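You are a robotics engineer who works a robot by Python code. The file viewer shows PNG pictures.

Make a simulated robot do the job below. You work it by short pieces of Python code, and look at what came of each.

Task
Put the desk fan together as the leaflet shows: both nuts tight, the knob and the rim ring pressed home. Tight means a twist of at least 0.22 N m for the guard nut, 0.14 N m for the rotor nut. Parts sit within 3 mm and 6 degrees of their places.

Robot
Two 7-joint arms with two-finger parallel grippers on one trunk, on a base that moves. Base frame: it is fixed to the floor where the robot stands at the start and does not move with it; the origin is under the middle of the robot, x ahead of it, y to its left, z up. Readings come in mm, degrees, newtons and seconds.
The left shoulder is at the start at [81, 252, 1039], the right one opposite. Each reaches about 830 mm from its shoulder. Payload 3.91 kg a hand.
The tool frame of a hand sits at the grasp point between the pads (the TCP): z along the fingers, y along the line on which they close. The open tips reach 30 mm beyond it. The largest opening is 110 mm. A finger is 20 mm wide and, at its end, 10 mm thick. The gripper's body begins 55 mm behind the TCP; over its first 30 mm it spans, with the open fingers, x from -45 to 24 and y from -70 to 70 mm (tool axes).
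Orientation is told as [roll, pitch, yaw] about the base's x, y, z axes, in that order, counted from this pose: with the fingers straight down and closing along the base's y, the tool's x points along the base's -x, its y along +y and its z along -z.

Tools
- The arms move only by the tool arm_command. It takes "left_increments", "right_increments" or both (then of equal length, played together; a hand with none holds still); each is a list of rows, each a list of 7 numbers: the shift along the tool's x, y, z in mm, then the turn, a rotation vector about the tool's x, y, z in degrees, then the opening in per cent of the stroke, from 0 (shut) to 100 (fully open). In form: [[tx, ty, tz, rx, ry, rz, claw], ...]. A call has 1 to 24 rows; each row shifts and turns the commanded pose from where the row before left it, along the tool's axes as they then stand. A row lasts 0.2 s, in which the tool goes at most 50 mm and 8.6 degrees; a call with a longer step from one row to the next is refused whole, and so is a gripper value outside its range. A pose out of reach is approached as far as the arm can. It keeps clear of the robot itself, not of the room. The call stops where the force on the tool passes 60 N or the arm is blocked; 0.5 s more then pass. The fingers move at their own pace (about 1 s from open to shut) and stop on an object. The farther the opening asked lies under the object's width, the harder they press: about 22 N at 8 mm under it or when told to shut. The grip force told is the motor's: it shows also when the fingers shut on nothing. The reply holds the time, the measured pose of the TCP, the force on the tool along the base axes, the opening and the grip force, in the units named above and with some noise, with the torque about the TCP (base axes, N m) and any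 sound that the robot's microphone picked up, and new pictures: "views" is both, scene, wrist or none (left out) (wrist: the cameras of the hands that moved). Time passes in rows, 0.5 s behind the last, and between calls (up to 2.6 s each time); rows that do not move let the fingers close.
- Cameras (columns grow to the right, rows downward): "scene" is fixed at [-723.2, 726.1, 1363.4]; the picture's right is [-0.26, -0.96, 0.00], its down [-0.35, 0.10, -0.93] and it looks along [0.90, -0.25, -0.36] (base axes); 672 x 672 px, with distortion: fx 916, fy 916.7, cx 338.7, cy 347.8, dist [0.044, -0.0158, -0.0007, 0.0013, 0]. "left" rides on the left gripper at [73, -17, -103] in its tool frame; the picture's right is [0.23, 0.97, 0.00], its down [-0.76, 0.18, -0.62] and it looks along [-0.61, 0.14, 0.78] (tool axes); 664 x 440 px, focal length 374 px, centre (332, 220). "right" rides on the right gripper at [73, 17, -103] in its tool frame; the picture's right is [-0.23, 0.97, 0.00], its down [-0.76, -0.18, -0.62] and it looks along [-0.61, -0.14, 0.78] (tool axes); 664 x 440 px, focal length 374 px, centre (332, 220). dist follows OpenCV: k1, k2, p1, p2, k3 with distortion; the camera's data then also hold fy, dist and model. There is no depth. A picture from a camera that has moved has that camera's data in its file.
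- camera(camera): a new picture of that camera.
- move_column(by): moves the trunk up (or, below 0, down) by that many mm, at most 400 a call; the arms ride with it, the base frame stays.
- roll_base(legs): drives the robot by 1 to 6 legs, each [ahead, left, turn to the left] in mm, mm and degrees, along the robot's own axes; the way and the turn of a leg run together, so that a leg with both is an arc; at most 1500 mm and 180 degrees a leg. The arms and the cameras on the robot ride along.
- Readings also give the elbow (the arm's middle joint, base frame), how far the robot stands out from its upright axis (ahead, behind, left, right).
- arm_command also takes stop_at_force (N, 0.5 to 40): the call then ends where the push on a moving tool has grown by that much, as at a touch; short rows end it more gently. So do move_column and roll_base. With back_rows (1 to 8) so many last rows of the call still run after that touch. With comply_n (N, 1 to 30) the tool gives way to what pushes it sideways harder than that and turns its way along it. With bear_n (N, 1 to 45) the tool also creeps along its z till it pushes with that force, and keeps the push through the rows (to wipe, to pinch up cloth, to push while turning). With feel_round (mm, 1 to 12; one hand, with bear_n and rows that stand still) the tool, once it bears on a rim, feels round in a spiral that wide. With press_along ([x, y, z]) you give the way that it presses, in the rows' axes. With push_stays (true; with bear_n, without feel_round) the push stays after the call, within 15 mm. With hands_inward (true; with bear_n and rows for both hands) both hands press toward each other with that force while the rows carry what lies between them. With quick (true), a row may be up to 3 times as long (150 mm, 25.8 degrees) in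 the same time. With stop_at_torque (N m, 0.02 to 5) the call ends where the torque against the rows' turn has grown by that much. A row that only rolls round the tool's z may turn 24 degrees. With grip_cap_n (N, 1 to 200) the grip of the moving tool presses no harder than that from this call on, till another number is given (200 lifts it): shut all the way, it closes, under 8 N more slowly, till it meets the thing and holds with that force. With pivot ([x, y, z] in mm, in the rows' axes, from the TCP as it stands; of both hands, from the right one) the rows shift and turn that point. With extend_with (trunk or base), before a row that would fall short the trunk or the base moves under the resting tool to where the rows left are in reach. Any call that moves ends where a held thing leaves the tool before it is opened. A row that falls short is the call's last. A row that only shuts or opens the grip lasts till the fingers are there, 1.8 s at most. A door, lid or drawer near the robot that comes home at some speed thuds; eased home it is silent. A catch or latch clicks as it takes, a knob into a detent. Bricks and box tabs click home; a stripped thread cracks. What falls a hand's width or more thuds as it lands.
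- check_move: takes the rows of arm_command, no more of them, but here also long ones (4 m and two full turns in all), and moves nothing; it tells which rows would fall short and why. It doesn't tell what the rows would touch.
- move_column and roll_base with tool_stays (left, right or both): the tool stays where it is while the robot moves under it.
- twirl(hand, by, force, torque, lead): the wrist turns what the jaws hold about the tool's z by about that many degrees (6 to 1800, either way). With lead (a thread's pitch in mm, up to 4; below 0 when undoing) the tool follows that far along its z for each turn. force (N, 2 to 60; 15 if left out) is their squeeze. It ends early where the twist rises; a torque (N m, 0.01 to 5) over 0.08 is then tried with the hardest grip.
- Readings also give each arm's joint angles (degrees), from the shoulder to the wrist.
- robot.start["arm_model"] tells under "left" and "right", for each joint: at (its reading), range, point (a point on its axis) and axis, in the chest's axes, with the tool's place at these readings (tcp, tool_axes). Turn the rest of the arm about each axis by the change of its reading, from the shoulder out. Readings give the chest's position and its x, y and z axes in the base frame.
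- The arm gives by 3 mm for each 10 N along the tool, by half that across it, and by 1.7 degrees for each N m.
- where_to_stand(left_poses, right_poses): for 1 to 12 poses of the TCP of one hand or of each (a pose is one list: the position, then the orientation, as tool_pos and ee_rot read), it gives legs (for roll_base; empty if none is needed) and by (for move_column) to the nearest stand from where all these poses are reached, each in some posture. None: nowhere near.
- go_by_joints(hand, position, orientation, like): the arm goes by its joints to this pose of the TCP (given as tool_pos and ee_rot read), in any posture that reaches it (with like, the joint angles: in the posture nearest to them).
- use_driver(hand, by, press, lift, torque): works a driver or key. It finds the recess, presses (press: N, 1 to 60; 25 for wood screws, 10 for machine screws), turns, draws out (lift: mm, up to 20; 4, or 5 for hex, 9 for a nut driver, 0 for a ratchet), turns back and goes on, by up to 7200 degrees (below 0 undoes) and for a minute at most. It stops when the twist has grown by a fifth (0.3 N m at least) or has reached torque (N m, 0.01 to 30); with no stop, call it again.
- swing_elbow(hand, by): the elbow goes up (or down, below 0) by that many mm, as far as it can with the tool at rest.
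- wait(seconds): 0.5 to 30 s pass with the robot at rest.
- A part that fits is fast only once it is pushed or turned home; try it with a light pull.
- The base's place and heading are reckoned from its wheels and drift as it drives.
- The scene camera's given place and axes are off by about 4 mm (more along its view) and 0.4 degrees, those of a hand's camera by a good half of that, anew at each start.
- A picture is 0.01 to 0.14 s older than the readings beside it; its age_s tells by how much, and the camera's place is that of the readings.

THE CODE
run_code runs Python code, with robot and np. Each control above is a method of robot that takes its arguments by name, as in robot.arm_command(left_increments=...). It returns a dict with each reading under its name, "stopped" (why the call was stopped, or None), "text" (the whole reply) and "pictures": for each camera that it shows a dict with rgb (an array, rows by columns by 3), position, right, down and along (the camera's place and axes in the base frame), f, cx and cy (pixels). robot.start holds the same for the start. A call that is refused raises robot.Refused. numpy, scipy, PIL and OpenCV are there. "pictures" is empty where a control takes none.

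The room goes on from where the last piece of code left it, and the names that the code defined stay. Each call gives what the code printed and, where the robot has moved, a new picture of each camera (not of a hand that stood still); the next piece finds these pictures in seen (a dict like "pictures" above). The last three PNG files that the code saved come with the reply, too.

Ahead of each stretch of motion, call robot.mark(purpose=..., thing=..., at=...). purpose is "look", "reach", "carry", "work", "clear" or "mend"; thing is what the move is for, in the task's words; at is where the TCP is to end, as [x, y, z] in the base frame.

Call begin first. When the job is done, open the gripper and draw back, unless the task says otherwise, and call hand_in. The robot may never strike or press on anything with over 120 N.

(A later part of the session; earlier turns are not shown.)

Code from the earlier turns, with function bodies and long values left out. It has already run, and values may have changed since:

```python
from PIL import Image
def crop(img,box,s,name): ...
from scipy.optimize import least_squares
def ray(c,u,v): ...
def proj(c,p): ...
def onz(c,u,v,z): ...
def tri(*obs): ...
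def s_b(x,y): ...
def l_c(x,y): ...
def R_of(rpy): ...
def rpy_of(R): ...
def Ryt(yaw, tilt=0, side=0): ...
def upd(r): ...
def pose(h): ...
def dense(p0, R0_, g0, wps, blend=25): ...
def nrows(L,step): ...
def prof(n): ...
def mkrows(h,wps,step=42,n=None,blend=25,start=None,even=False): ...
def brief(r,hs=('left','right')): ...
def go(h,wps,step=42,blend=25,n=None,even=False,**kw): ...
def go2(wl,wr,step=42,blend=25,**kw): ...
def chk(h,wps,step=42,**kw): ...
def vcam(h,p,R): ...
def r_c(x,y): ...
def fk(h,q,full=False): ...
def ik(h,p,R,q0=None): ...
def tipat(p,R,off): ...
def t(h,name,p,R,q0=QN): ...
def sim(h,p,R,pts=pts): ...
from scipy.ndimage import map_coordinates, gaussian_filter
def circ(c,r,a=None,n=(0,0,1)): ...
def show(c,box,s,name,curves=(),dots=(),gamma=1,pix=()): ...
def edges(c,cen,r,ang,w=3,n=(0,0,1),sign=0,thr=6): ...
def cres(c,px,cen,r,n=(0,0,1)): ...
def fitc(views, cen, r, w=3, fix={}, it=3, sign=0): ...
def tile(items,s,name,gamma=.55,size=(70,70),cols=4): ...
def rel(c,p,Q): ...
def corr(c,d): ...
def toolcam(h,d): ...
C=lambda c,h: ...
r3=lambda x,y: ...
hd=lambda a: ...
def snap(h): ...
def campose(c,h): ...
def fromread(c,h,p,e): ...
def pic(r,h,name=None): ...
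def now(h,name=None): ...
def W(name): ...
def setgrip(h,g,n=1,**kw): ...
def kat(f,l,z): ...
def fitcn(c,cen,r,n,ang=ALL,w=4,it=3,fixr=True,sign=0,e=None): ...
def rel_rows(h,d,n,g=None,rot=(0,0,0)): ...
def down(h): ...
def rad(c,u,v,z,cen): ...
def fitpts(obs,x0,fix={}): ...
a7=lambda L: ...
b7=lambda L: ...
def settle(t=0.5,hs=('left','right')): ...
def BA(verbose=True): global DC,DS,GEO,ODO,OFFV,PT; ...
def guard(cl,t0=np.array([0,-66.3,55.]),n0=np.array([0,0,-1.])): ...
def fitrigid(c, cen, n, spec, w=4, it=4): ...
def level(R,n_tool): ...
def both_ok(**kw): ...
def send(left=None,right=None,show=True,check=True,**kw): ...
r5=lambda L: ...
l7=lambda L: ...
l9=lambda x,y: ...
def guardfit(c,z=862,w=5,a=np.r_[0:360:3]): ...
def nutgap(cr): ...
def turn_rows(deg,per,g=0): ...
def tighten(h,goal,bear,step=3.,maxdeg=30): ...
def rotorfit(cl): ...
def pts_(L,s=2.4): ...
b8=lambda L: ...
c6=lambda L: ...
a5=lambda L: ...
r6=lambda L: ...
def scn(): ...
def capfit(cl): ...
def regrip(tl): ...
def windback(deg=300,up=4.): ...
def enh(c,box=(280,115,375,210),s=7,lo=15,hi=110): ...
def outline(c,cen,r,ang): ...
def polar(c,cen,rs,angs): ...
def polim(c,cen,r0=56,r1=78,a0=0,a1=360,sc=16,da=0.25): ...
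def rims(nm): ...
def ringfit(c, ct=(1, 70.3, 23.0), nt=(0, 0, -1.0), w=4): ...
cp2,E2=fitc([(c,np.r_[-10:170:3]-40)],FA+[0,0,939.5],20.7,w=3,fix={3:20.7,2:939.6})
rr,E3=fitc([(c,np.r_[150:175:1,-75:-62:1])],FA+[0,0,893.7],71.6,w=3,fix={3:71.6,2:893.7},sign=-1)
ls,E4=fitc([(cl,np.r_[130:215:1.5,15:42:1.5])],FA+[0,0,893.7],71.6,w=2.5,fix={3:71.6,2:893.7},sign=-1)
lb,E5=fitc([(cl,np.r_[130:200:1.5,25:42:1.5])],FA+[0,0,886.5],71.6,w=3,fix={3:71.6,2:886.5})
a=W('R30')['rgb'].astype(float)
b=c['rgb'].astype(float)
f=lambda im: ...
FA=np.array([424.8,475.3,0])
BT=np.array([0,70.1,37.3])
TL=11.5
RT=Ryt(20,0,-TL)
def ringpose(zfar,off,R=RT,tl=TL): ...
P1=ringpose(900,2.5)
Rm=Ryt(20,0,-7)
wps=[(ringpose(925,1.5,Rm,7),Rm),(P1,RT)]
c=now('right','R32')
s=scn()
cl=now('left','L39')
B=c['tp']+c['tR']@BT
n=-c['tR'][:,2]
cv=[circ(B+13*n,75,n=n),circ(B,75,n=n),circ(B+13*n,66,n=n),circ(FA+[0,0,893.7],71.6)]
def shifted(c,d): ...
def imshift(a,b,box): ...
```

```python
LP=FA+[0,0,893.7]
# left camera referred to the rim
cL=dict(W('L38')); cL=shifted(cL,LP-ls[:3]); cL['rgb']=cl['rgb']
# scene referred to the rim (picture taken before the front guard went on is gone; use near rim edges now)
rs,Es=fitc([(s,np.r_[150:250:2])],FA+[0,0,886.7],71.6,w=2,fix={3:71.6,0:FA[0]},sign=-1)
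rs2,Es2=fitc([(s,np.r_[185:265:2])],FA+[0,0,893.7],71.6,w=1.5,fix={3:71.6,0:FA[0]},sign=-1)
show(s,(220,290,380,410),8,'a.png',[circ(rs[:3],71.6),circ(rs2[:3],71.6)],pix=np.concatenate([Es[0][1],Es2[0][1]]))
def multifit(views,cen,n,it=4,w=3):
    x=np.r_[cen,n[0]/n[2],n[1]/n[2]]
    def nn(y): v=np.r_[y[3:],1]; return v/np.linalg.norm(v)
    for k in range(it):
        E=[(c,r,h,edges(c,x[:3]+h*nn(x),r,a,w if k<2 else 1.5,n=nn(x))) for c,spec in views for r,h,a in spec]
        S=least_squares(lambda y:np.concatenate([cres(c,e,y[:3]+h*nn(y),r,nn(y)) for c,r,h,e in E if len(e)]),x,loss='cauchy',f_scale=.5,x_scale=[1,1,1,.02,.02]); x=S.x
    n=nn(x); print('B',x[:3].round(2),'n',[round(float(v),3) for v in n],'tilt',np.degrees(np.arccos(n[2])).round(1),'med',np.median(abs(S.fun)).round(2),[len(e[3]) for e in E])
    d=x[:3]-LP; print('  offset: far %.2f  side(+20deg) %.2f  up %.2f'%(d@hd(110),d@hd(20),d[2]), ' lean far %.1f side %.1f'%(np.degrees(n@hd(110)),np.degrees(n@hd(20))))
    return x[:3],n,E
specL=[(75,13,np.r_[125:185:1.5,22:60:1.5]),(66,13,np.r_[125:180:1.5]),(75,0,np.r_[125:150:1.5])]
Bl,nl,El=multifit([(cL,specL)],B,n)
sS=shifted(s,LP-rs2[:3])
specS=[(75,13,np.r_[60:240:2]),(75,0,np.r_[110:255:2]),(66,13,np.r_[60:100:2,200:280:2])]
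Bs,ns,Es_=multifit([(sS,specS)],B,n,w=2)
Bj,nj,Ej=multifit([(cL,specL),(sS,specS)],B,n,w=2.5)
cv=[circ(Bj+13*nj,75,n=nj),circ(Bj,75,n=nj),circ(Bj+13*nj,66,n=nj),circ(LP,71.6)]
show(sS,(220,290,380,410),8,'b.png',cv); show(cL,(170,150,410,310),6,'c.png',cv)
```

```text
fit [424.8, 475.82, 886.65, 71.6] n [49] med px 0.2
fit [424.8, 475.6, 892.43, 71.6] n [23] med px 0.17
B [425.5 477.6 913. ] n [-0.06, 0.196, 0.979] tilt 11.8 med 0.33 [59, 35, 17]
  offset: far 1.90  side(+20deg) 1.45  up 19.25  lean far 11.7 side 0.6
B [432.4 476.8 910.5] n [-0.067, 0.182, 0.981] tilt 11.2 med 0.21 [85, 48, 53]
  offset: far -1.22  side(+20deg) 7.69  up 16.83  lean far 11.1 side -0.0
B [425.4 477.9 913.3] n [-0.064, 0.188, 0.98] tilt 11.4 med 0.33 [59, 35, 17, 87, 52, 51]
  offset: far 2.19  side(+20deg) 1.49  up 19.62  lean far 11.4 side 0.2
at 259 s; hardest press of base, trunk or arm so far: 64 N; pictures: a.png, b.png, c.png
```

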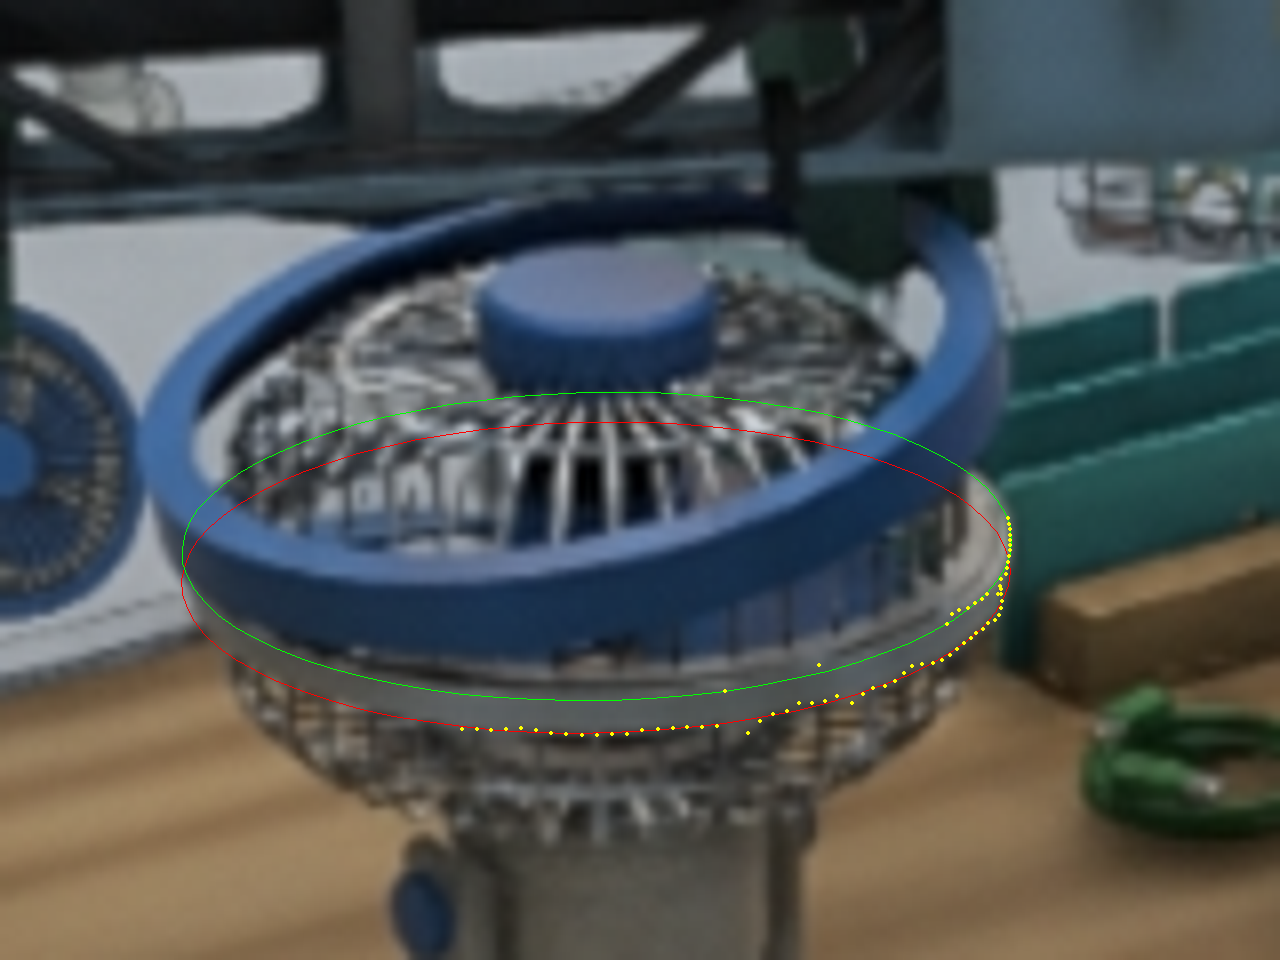

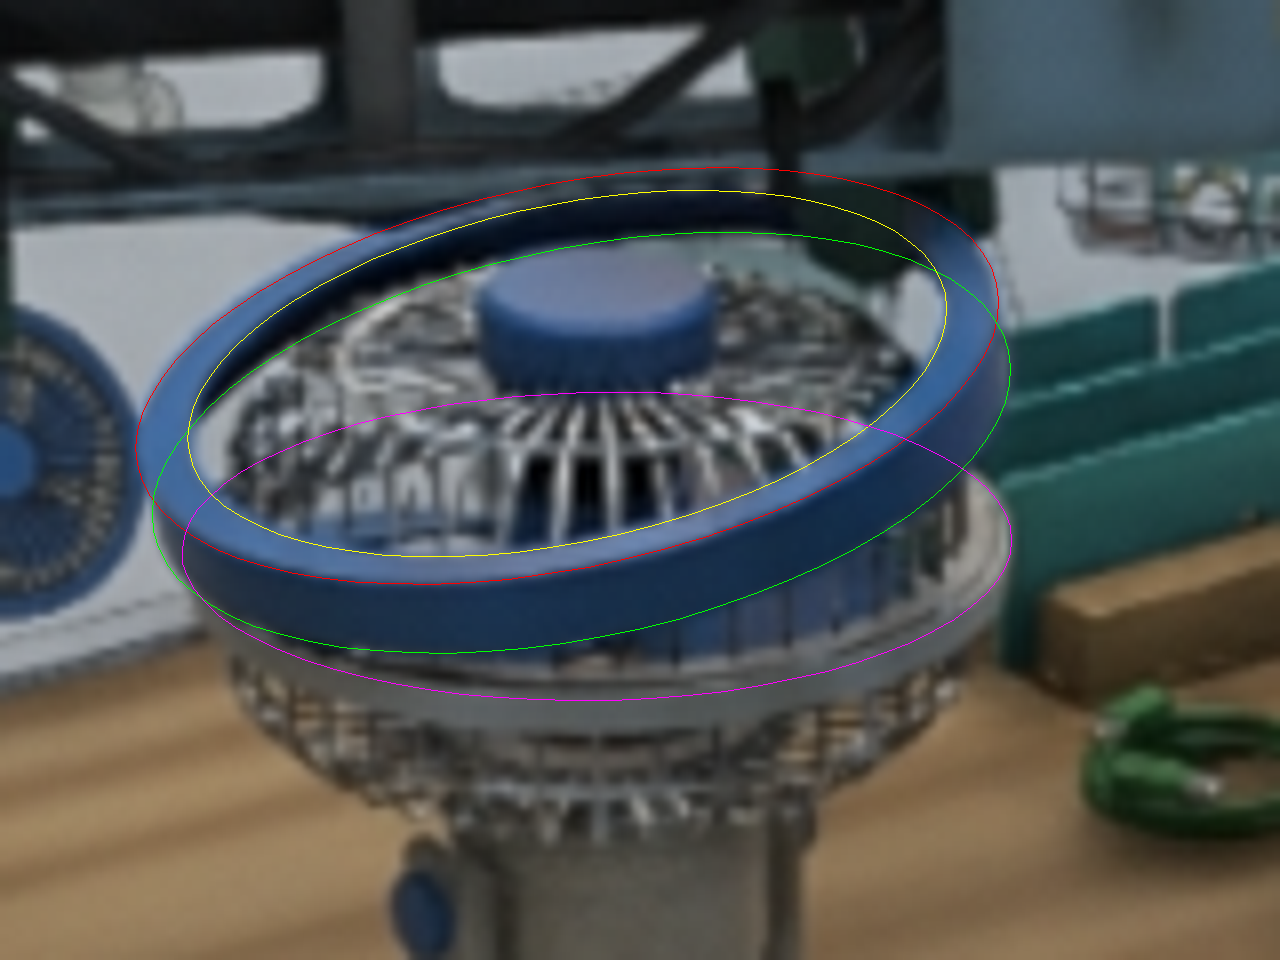

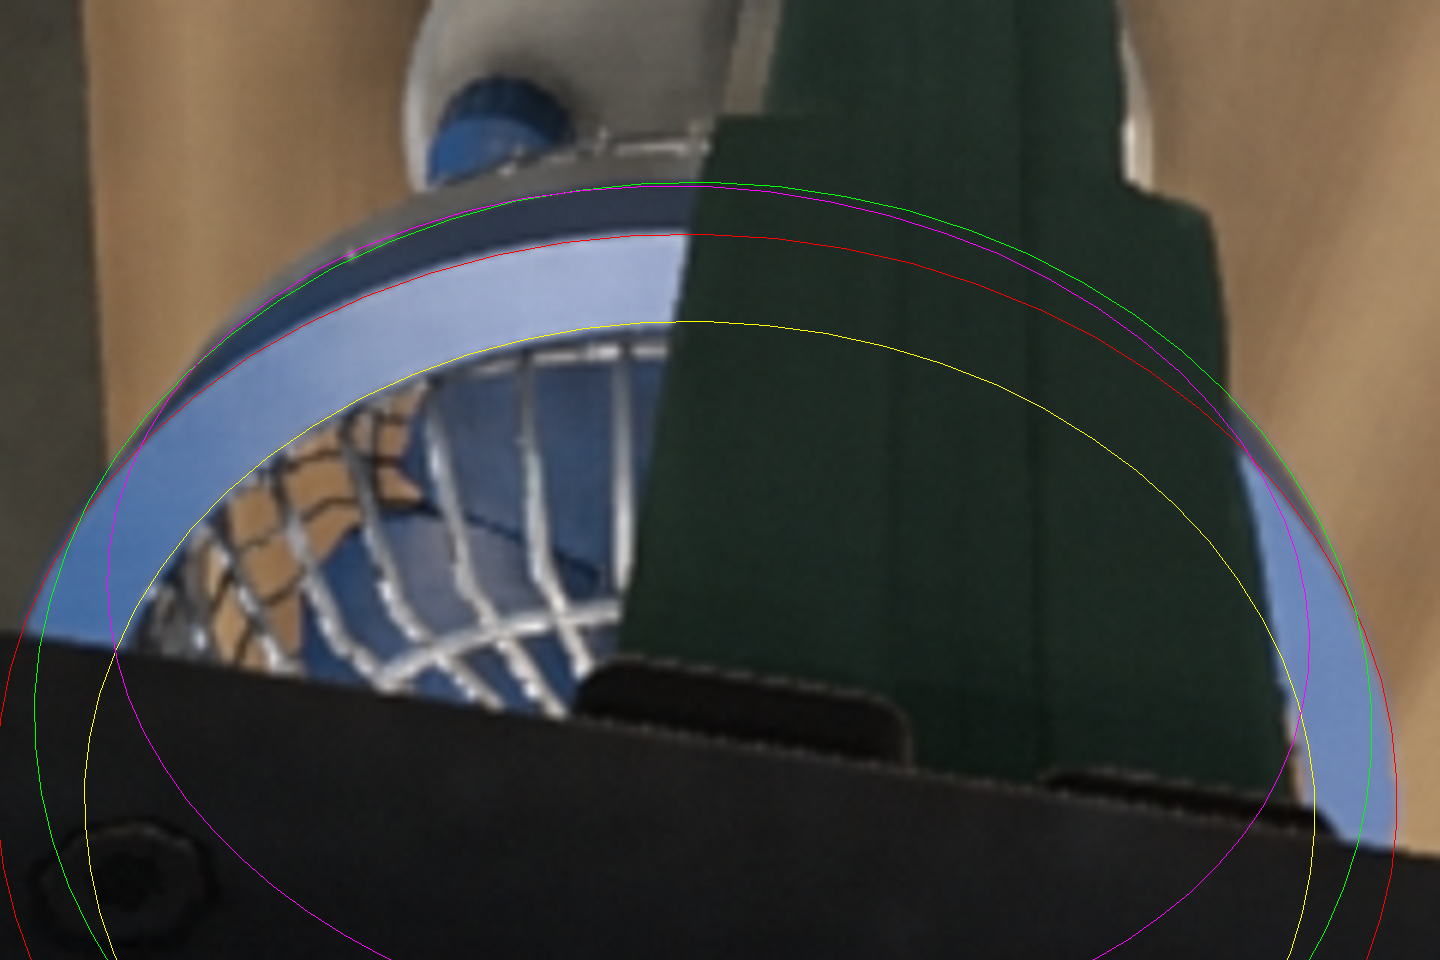

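```python
rows=rel_rows('right',-1.5*hd(20)+0.2*hd(110)+[0,0,-1.5],1)+rel_rows('right',[0,0,-8.4],7)
r=send(right=rows,stop_at_force=3,views='wrist')
def look(nm,B0,n0):
    global cL,sS,Bj,nj
    cl=now('left'); print('left image shift',imshift(W('L38')['rgb'],cl['rgb'],(420,240,600,300)))
    cL=dict(cL); cL['rgb']=cl['rgb']; s=scn(); sS=shifted(s,[0,-0.4,0.3])
    Bl,nl,El=multifit([(cL,specL)],B0,n0)
    Bj,nj,Ej=multifit([(cL,specL),(sS,specS)],Bl,nl,w=2.5)
    cv=[circ(Bj+13*nj,75,n=nj),circ(Bj,75,n=nj),circ(Bj+13*nj,66,n=nj),circ(LP,71.6)]
    show(sS,(220,290,380,410),8,'b.png',[]); show(cL,(170,150,410,310),6,'c.png',cv)
    c=now('right',nm); show(c,(200,0,664,290),3,'a.png')
p,R=pose('right'); look('R33',Bj+p-W('R32')['tp'],nj)
```

```text
t 260.9 stopped: stopped in row 5 (right hand): the force on the tool changed by as much as was asked; the commanded pose now lies on the row's line, as far along as the tool got
  right pos [444.7, 420.3, 961.8] rot [-11.3, 0.0, 20.1] F [0.7, 0.5, 0.4] T [-0.01, -0.03, -0.01] w 9.1 gf 22.3 
     q [122.0, -11.7, -94.3, 75.5, 97.2, -97.2, 94.4] elbow [531.7, 162.7, 1167.4]
  >> right joints allow a turn about the tool's z of: [70.0, -260.0] | hardest press of base, trunk or arm so far: 64 N | stops so far: 1 | stopped in row 5 (right hand): the force on the tool changed by as much as was asked; the commanded pose now lies on the row's line, as far along as the tool got
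left image shift [ 0.1 -0.1]
B [424.1 477.7 910.3] n [-0.059, 0.186, 0.981] tilt 11.2 med 0.29 [61, 33, 16]
  offset: far 2.53  side(+20deg) 0.15  up 16.59  lean far 11.1 side 0.5
B [424.2 477.6 910.1] n [-0.065, 0.184, 0.981] tilt 11.2 med 0.27 [61, 33, 15, 87, 63, 49]
  offset: far 2.39  side(+20deg) 0.24  up 16.40  lean far 11.2 side 0.1
at 261 s; hardest press of base, trunk or arm so far: 64 N; pictures: scene, b.png, c.png, a.png
```

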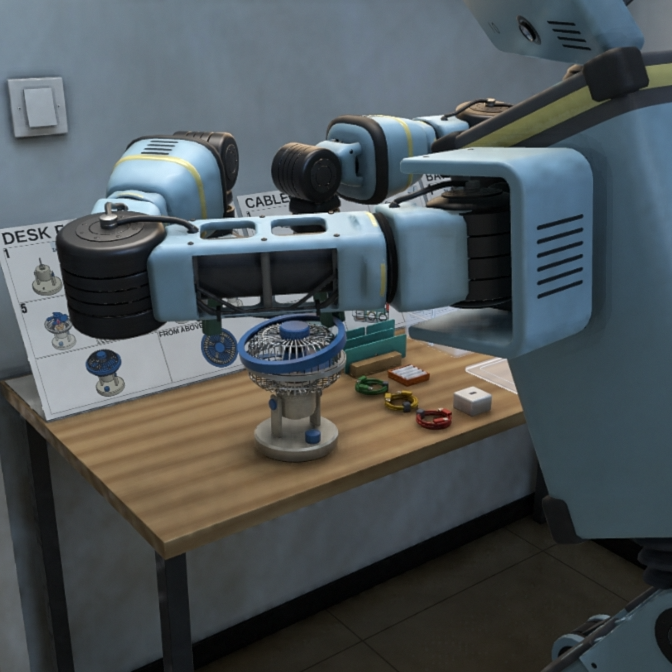

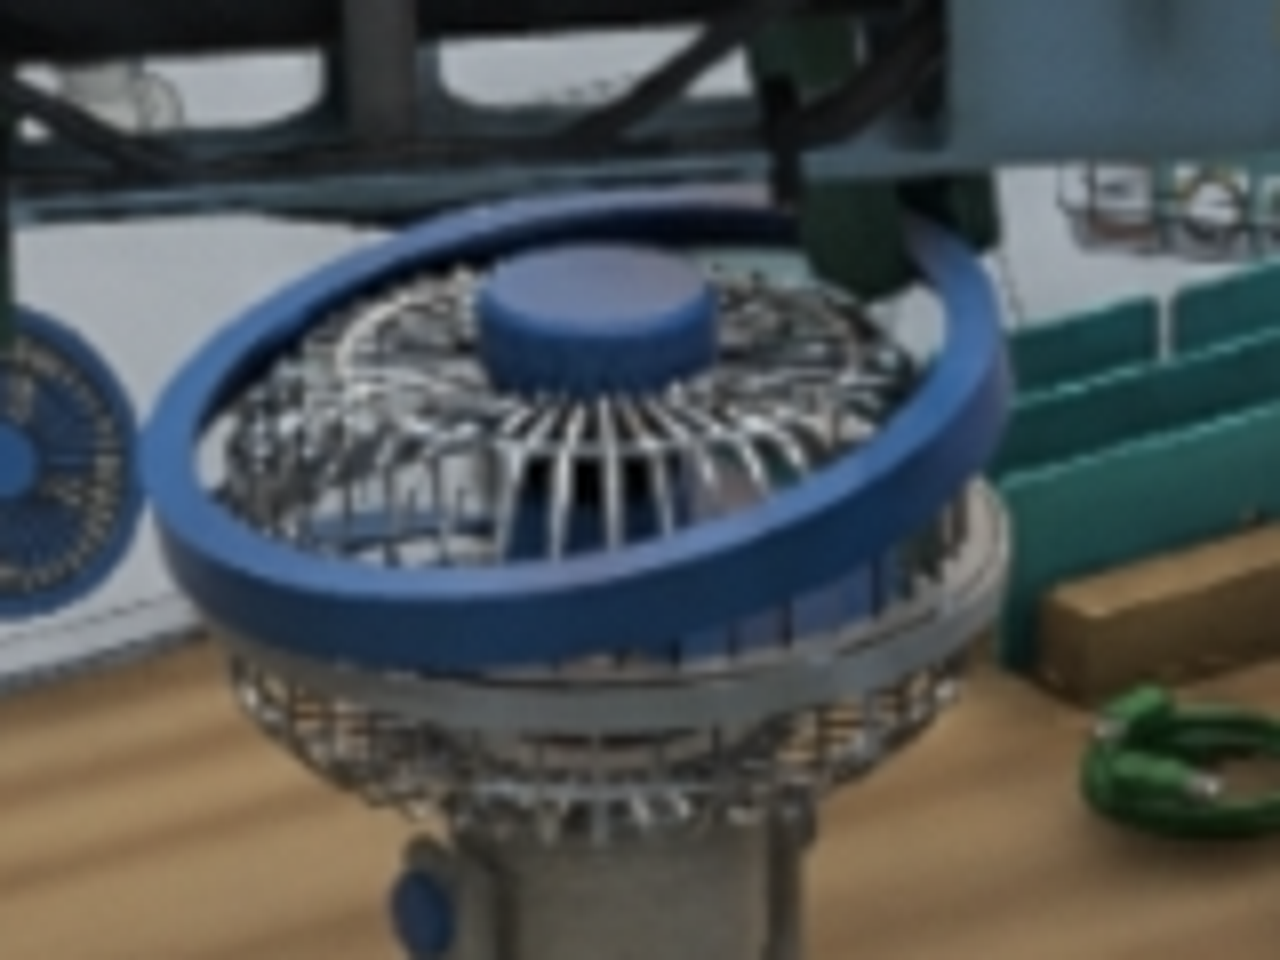

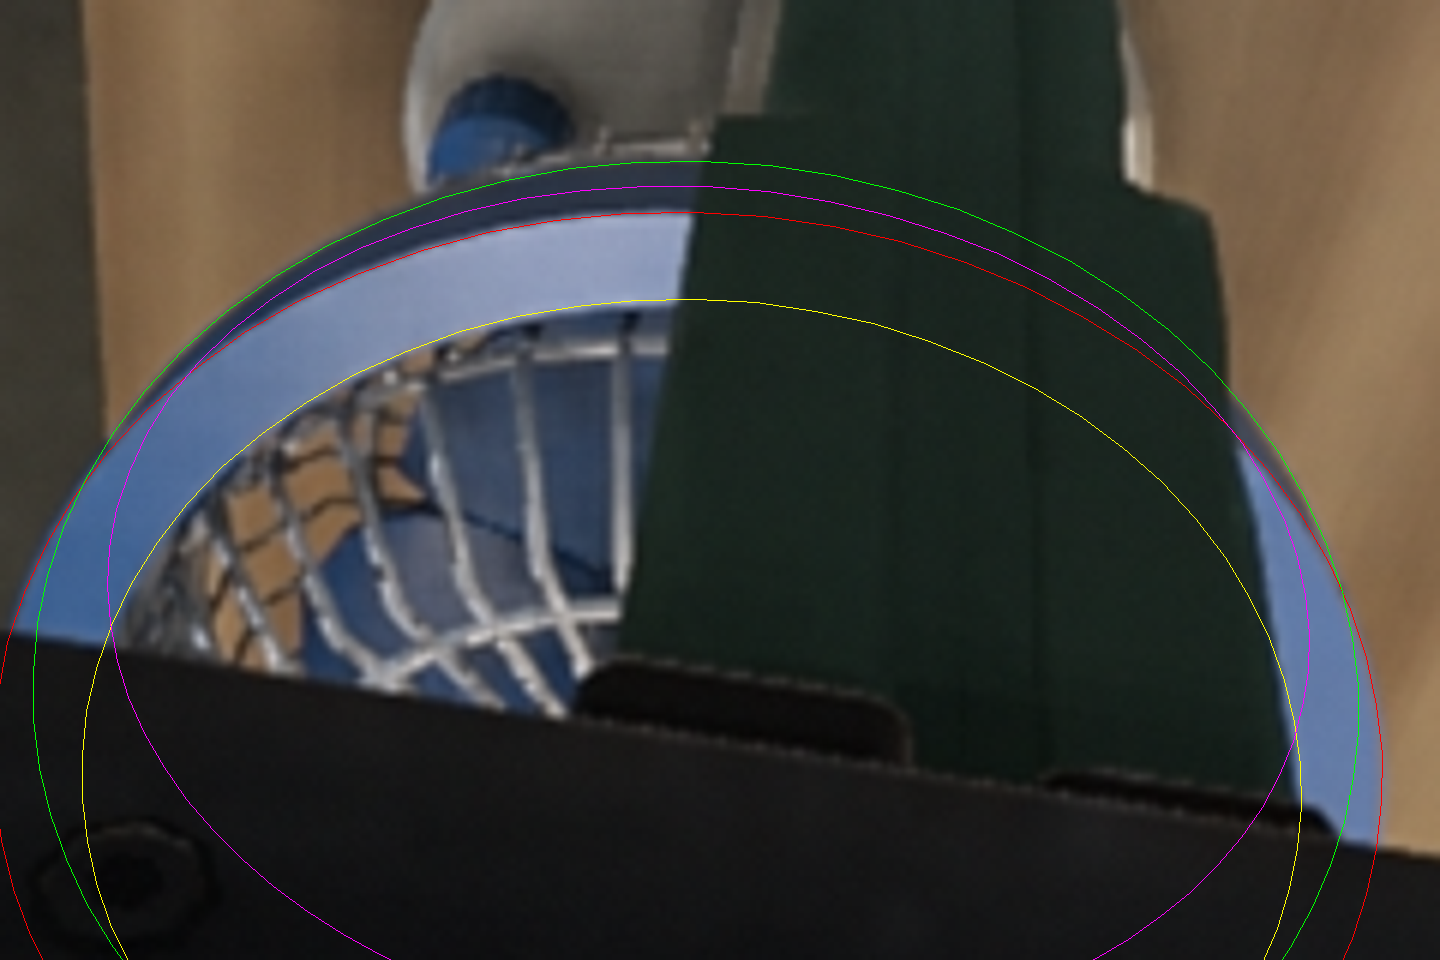

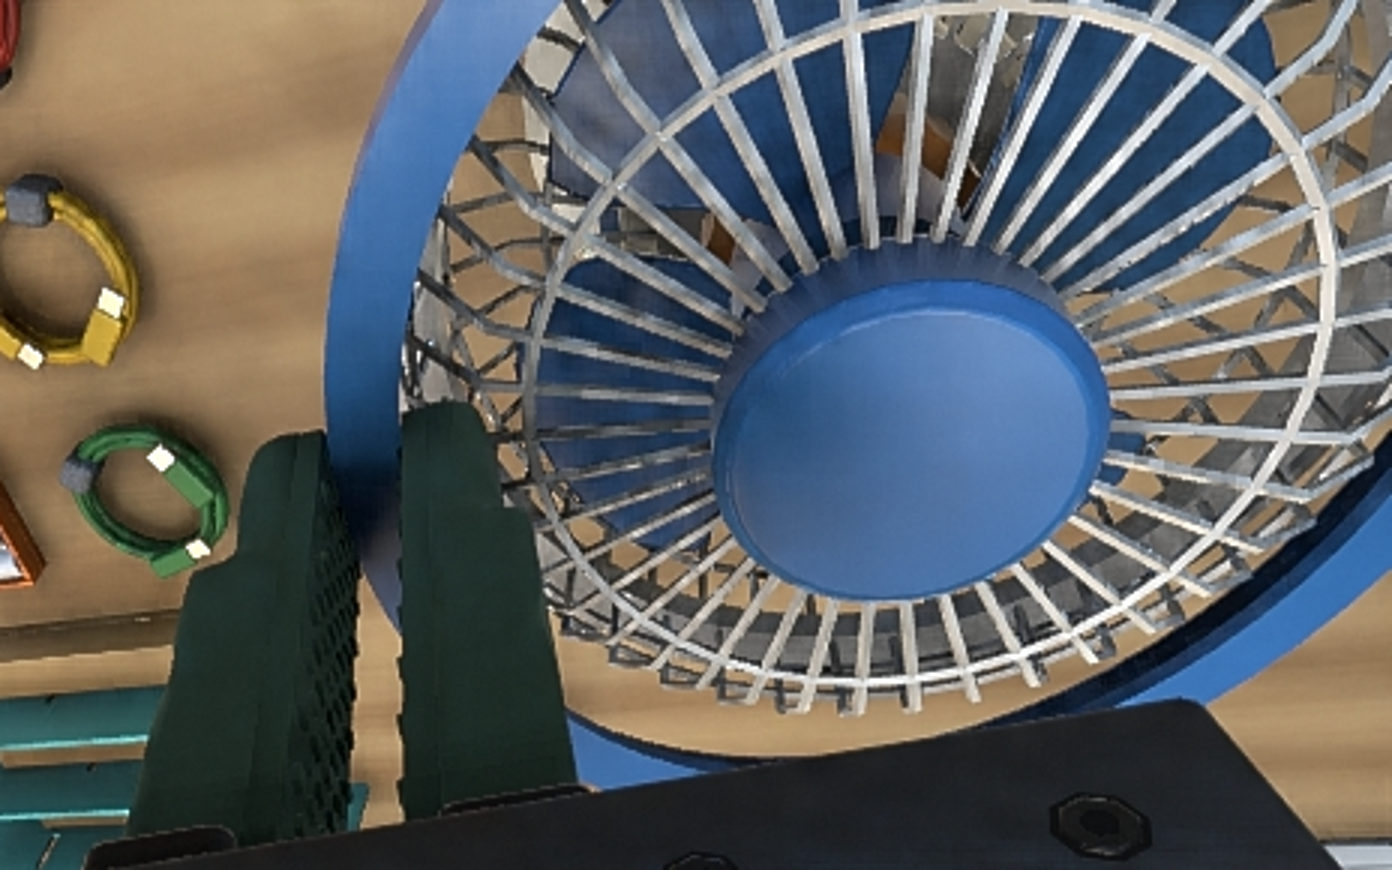

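```python
g=0
rows=rel_rows('right',-1.4*hd(110)-0.1*hd(20),1,g=0)+[[0,0,0,0,0,0,0]]*2
rows+=rel_rows('right',-1.0*hd(110)+[0,0,1.5],1,g=13)+rel_rows('right',-2.0*hd(110)+[0,0,3],2,g=13)
r=send(right=rows,views='wrist')
cl=now('left'); cL['rgb']=cl['rgb']; print('left image shift',imshift(W('L38')['rgb'],cl['rgb'],(420,240,600,300)))
sS=shifted(scn(),[0,-0.4,0.3])
cv=[circ(LP+[0,0,4],75),circ(LP+[0,0,-9],75),circ(LP+[0,0,4],66)]
show(sS,(220,290,380,410),8,'b.png',cv); show(cL,(170,150,410,310),6,'c.png',cv)
c=now('right','R34'); show(c,(200,0,664,290),3,'a.png',cv)
```

```text
t 262.2 stopped: None
  right pos [446.7, 414.8, 965.2] rot [-11.4, 0.2, 20.0] F [0.1, -0.1, 0.8] T [0.0, -0.02, -0.02] w 13.7 gf 0.0 
     q [122.3, -10.9, -93.9, 76.5, 97.6, -97.8, 94.6] elbow [536.4, 159.3, 1166.7]
  >> right joints allow a turn about the tool's z of: [70.0, -260.0] | hardest press of base, trunk or arm so far: 64 N | stops so far: 1
left image shift [ 0.  -0.1]
at 262 s; hardest press of base, trunk or arm so far: 64 N; pictures: scene, right, b.png, c.png, a.png
```

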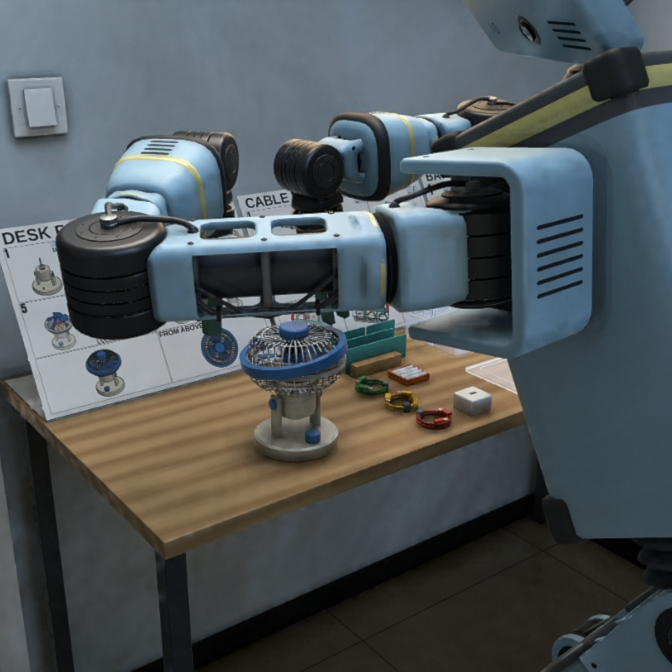

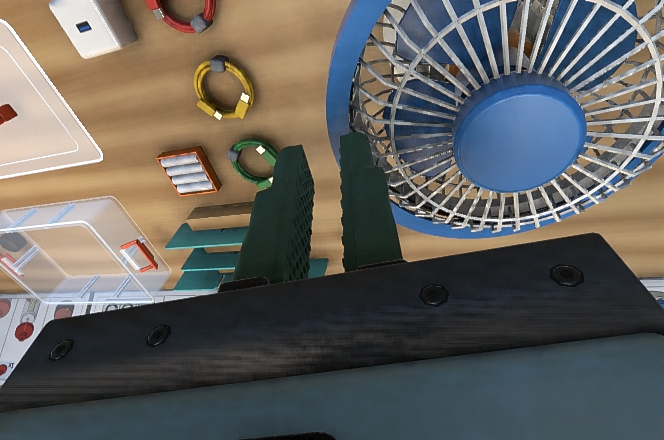

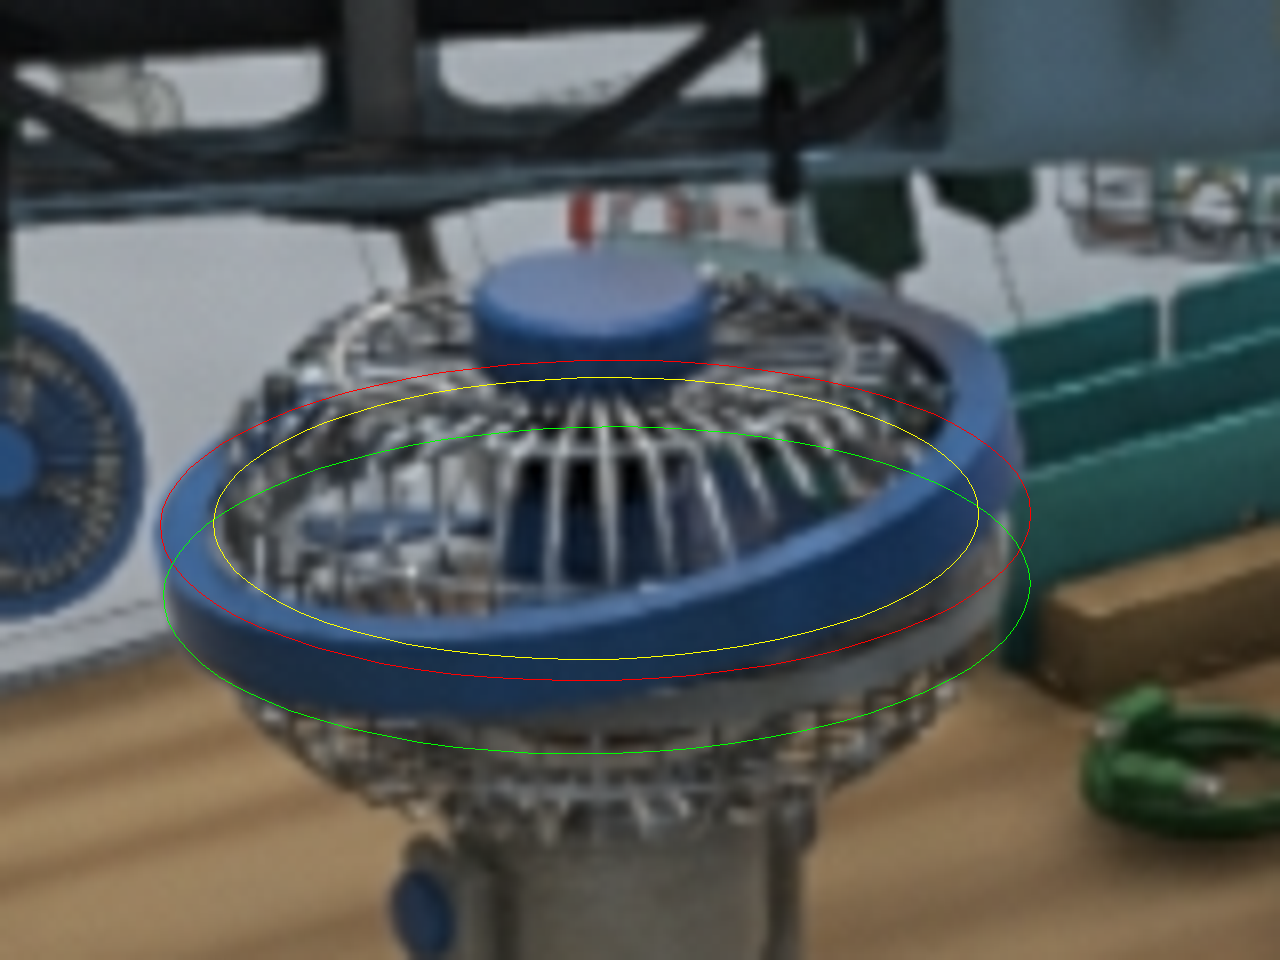

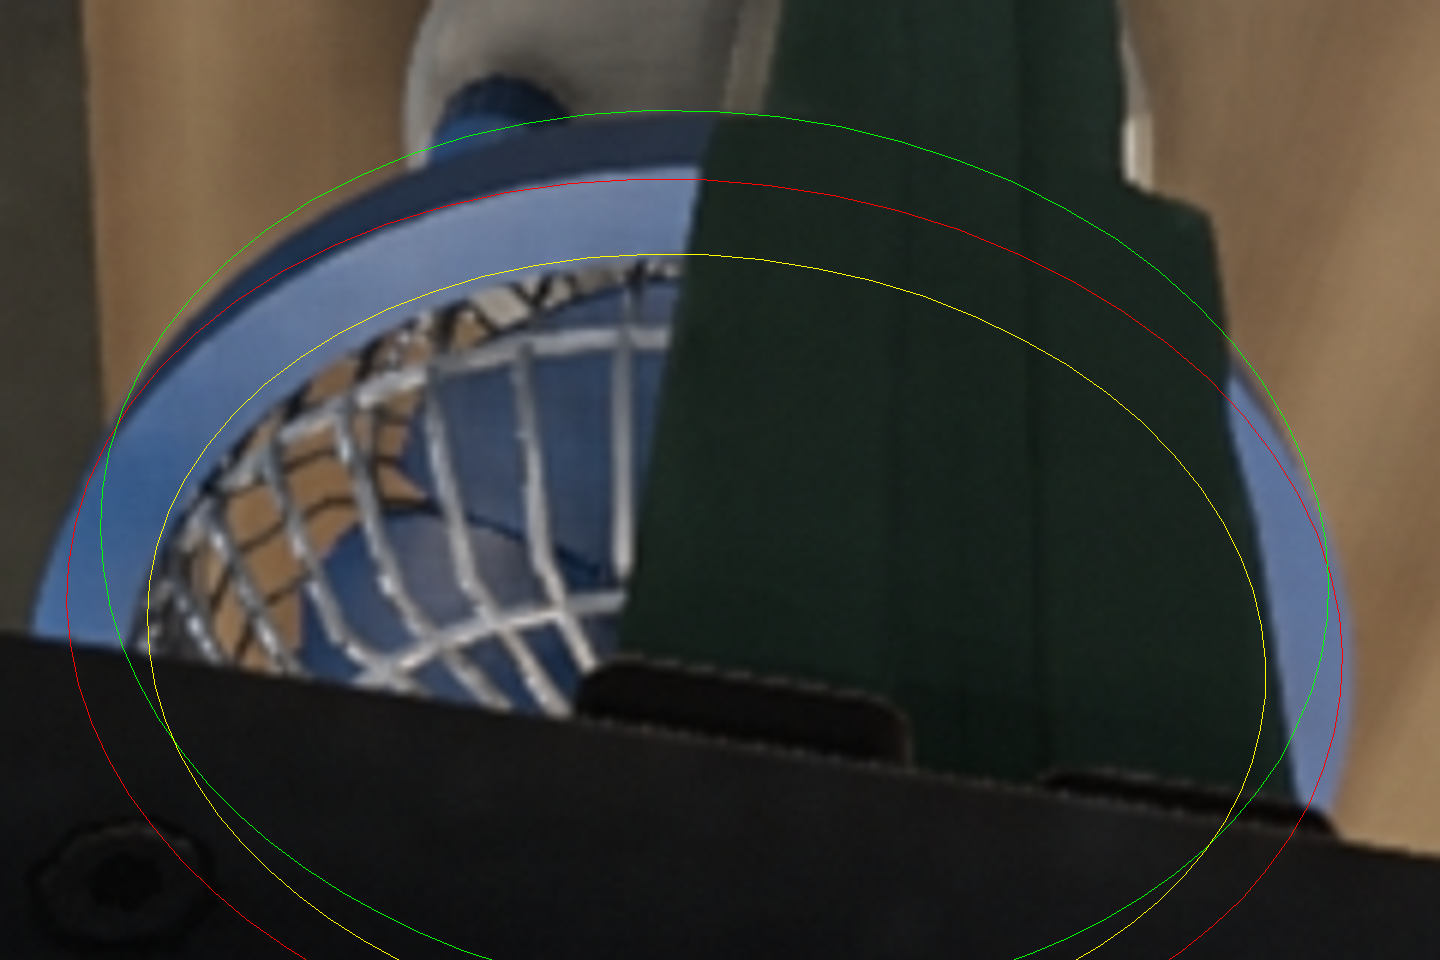

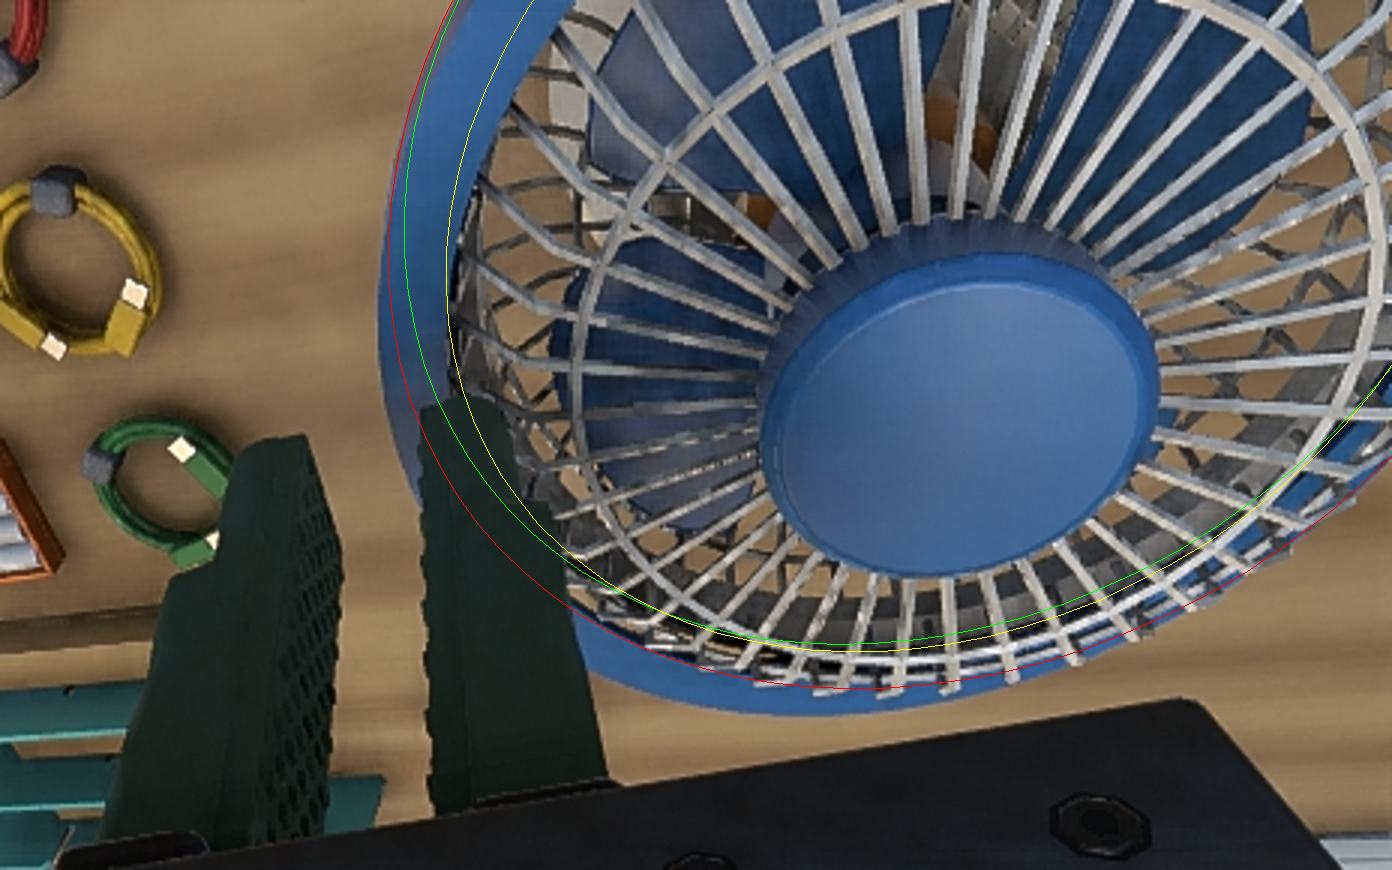

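```python
n0=np.array([0,0,1.])+0.155*hd(110); n0/=np.linalg.norm(n0); B0=LP+0.8*hd(110)+[0,0,2.5]
Bl,nl,El=multifit([(cL,specL)],B0,n0,w=4)
specS=[(75,13,np.r_[60:240:2,250:300:2]),(75,0,np.r_[110:255:2]),(66,13,np.r_[80:110:2,200:280:2])]
Bj,nj,Ej=multifit([(cL,specL),(sS,specS)],Bl,nl,w=2.5)
cv=[circ(Bj+13*nj,75,n=nj),circ(Bj,75,n=nj),circ(Bj+13*nj,66,n=nj),circ(LP,71.6)]
show(sS,(230,310,360,400),10,'b.png',cv); show(sS,(230,310,360,400),10,'c.png',gamma=.7)
c=W('R34'); show(c,(300,0,520,250),4,'a.png',cv,gamma=.7)
cp2,E2=fitc([(c,np.r_[-10:170:3]-40)],FA+[0,0,939.5],20.7,w=3,fix={3:20.7,2:939.6})
cp3,E2=fitc([(W('R32'),np.r_[-10:170:3]-40)],FA+[0,0,939.5],20.7,w=3,fix={3:20.7,2:939.6})
```

```text
B [424.1 475.9 896.9] n [0.023, 0.186, 0.982] tilt 10.8 med 0.26 [66, 34, 16]
  offset: far 0.84  side(+20deg) -0.49  up 3.18  lean far 9.5 side 4.9
B [424.2 475.9 895.8] n [0.023, 0.171, 0.985] tilt 9.9 med 0.26 [66, 34, 15, 107, 61, 42]
  offset: far 0.77  side(+20deg) -0.37  up 2.13  lean far 8.8 side 4.6
fit [423.24, 474.71, 939.6, 20.7] n [57] med px 0.32
fit [423.8, 474.3, 939.6, 20.7] n [43] med px 0.65
at 262 s; hardest press of base, trunk or arm so far: 64 N; pictures: b.png, c.png, a.png
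```

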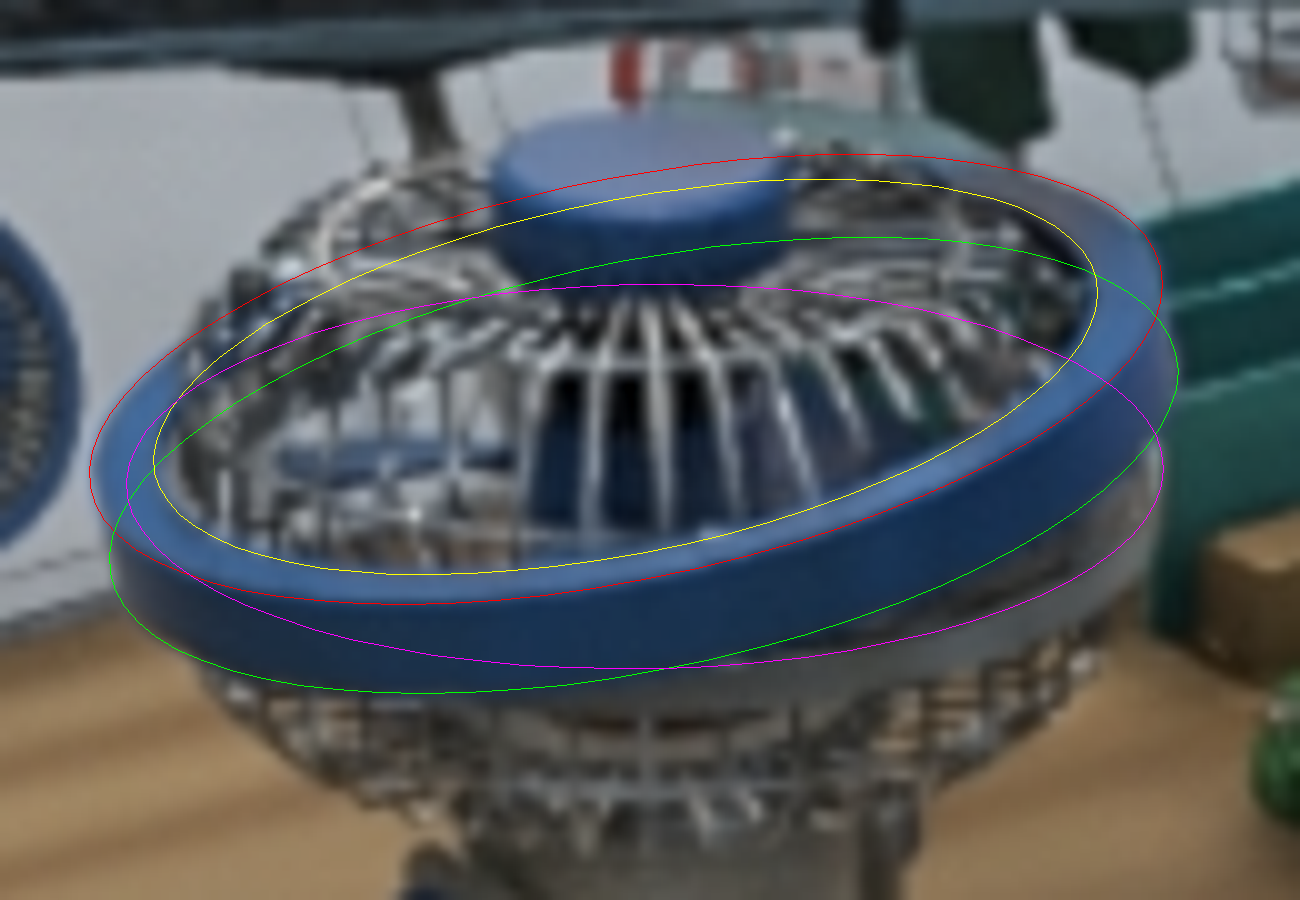

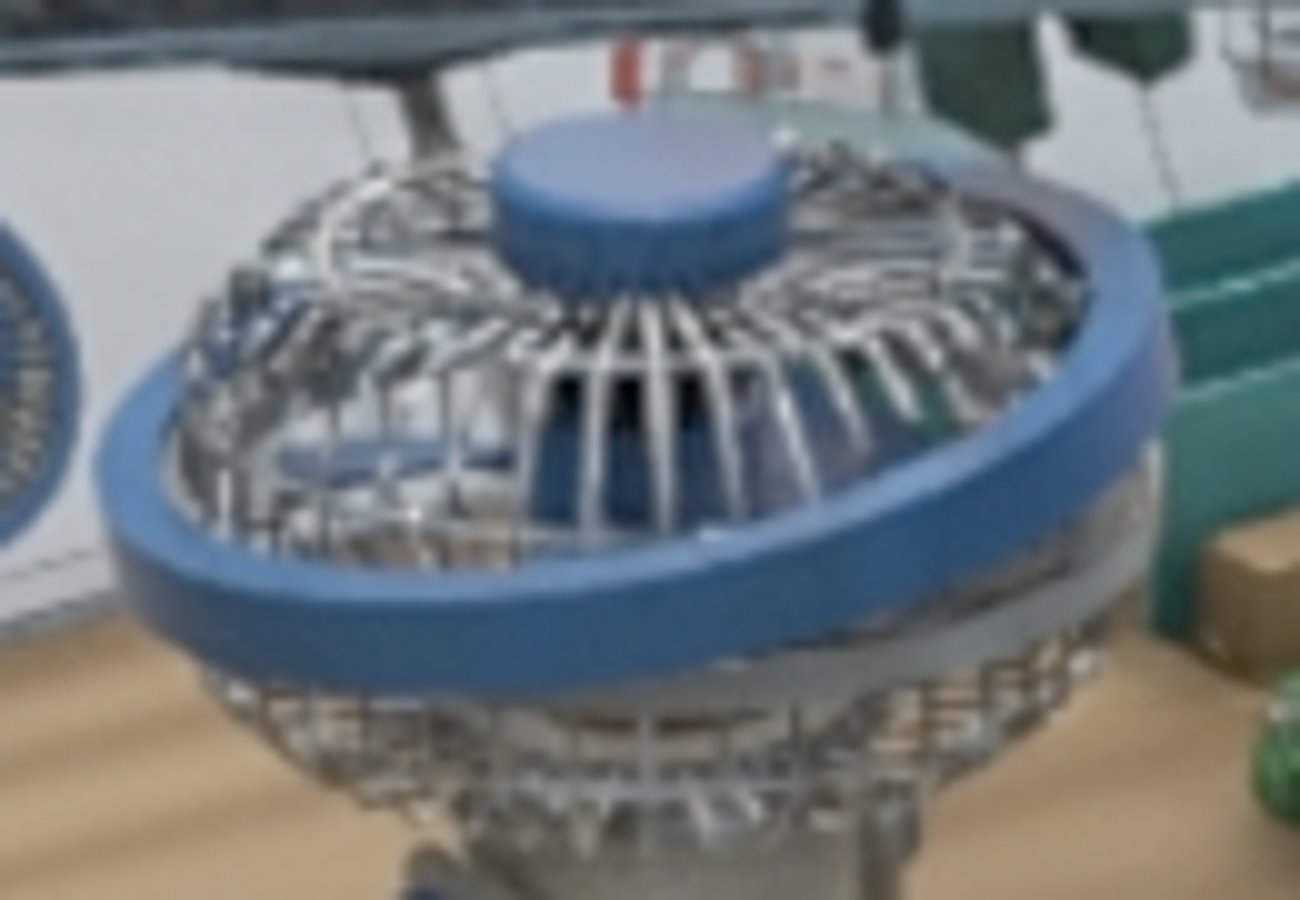

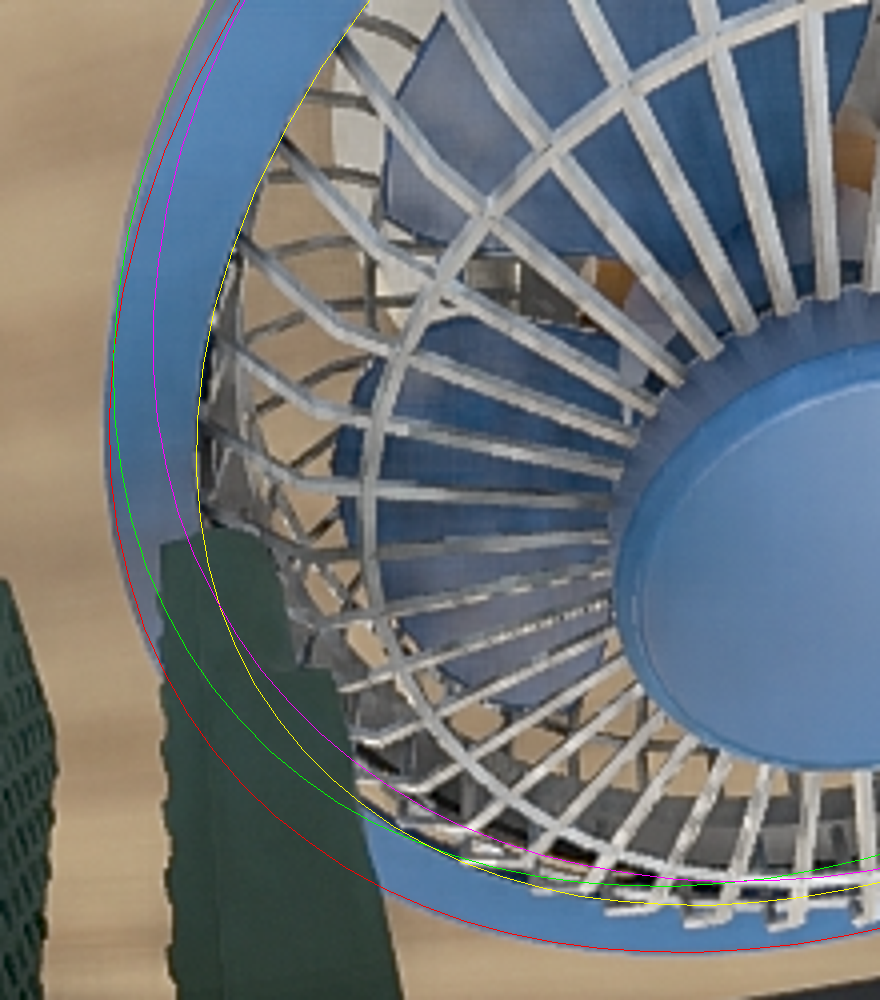

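```python
def ridge(c,cen,r,ang,w=6):
    img=gaussian_filter(c['rgb'].astype(float).min(2),1.0); ang=np.asarray(ang,float)
    p=proj(c,circ(cen,r,ang)); o=proj(c,circ(cen,r*1.02,ang))-p; o/=np.linalg.norm(o,axis=1)[:,None]; s_=np.arange(-w,w+.1,.25); out=[]
    for q,m in zip(p,o):
        xy=q+s_[:,None]*m
        if xy.min()<1 or xy[:,0].max()>662 or xy[:,1].max()>438: continue
        v=map_coordinates(img,[xy[:,1],xy[:,0]],order=1); i=v.argmax()
        if 3<i<len(v)-4 and v[i]-max(v[0],v[-1])>25: out.append(xy[i])
    return np.array(out)
G=np.array([424.0,474.7,0])
c=W('R32')
cv=[circ(G+[0,0,z],r) for r,z in ((39.5,925.7),(41,928),(52,920.5),(49,925),(62.5,908.4),(62.5,912))]
show(c,(320,0,664,250),4,'a.png',cv)
c=W('R31'); show(c,(320,0,664,250),4,'b.png',cv)
c=W('L37'); show(c,(170,150,330,290),8,'c.png',cv)
```

```text
at 262 s; hardest press of base, trunk or arm so far: 64 N; pictures: a.png, b.png, c.png
```

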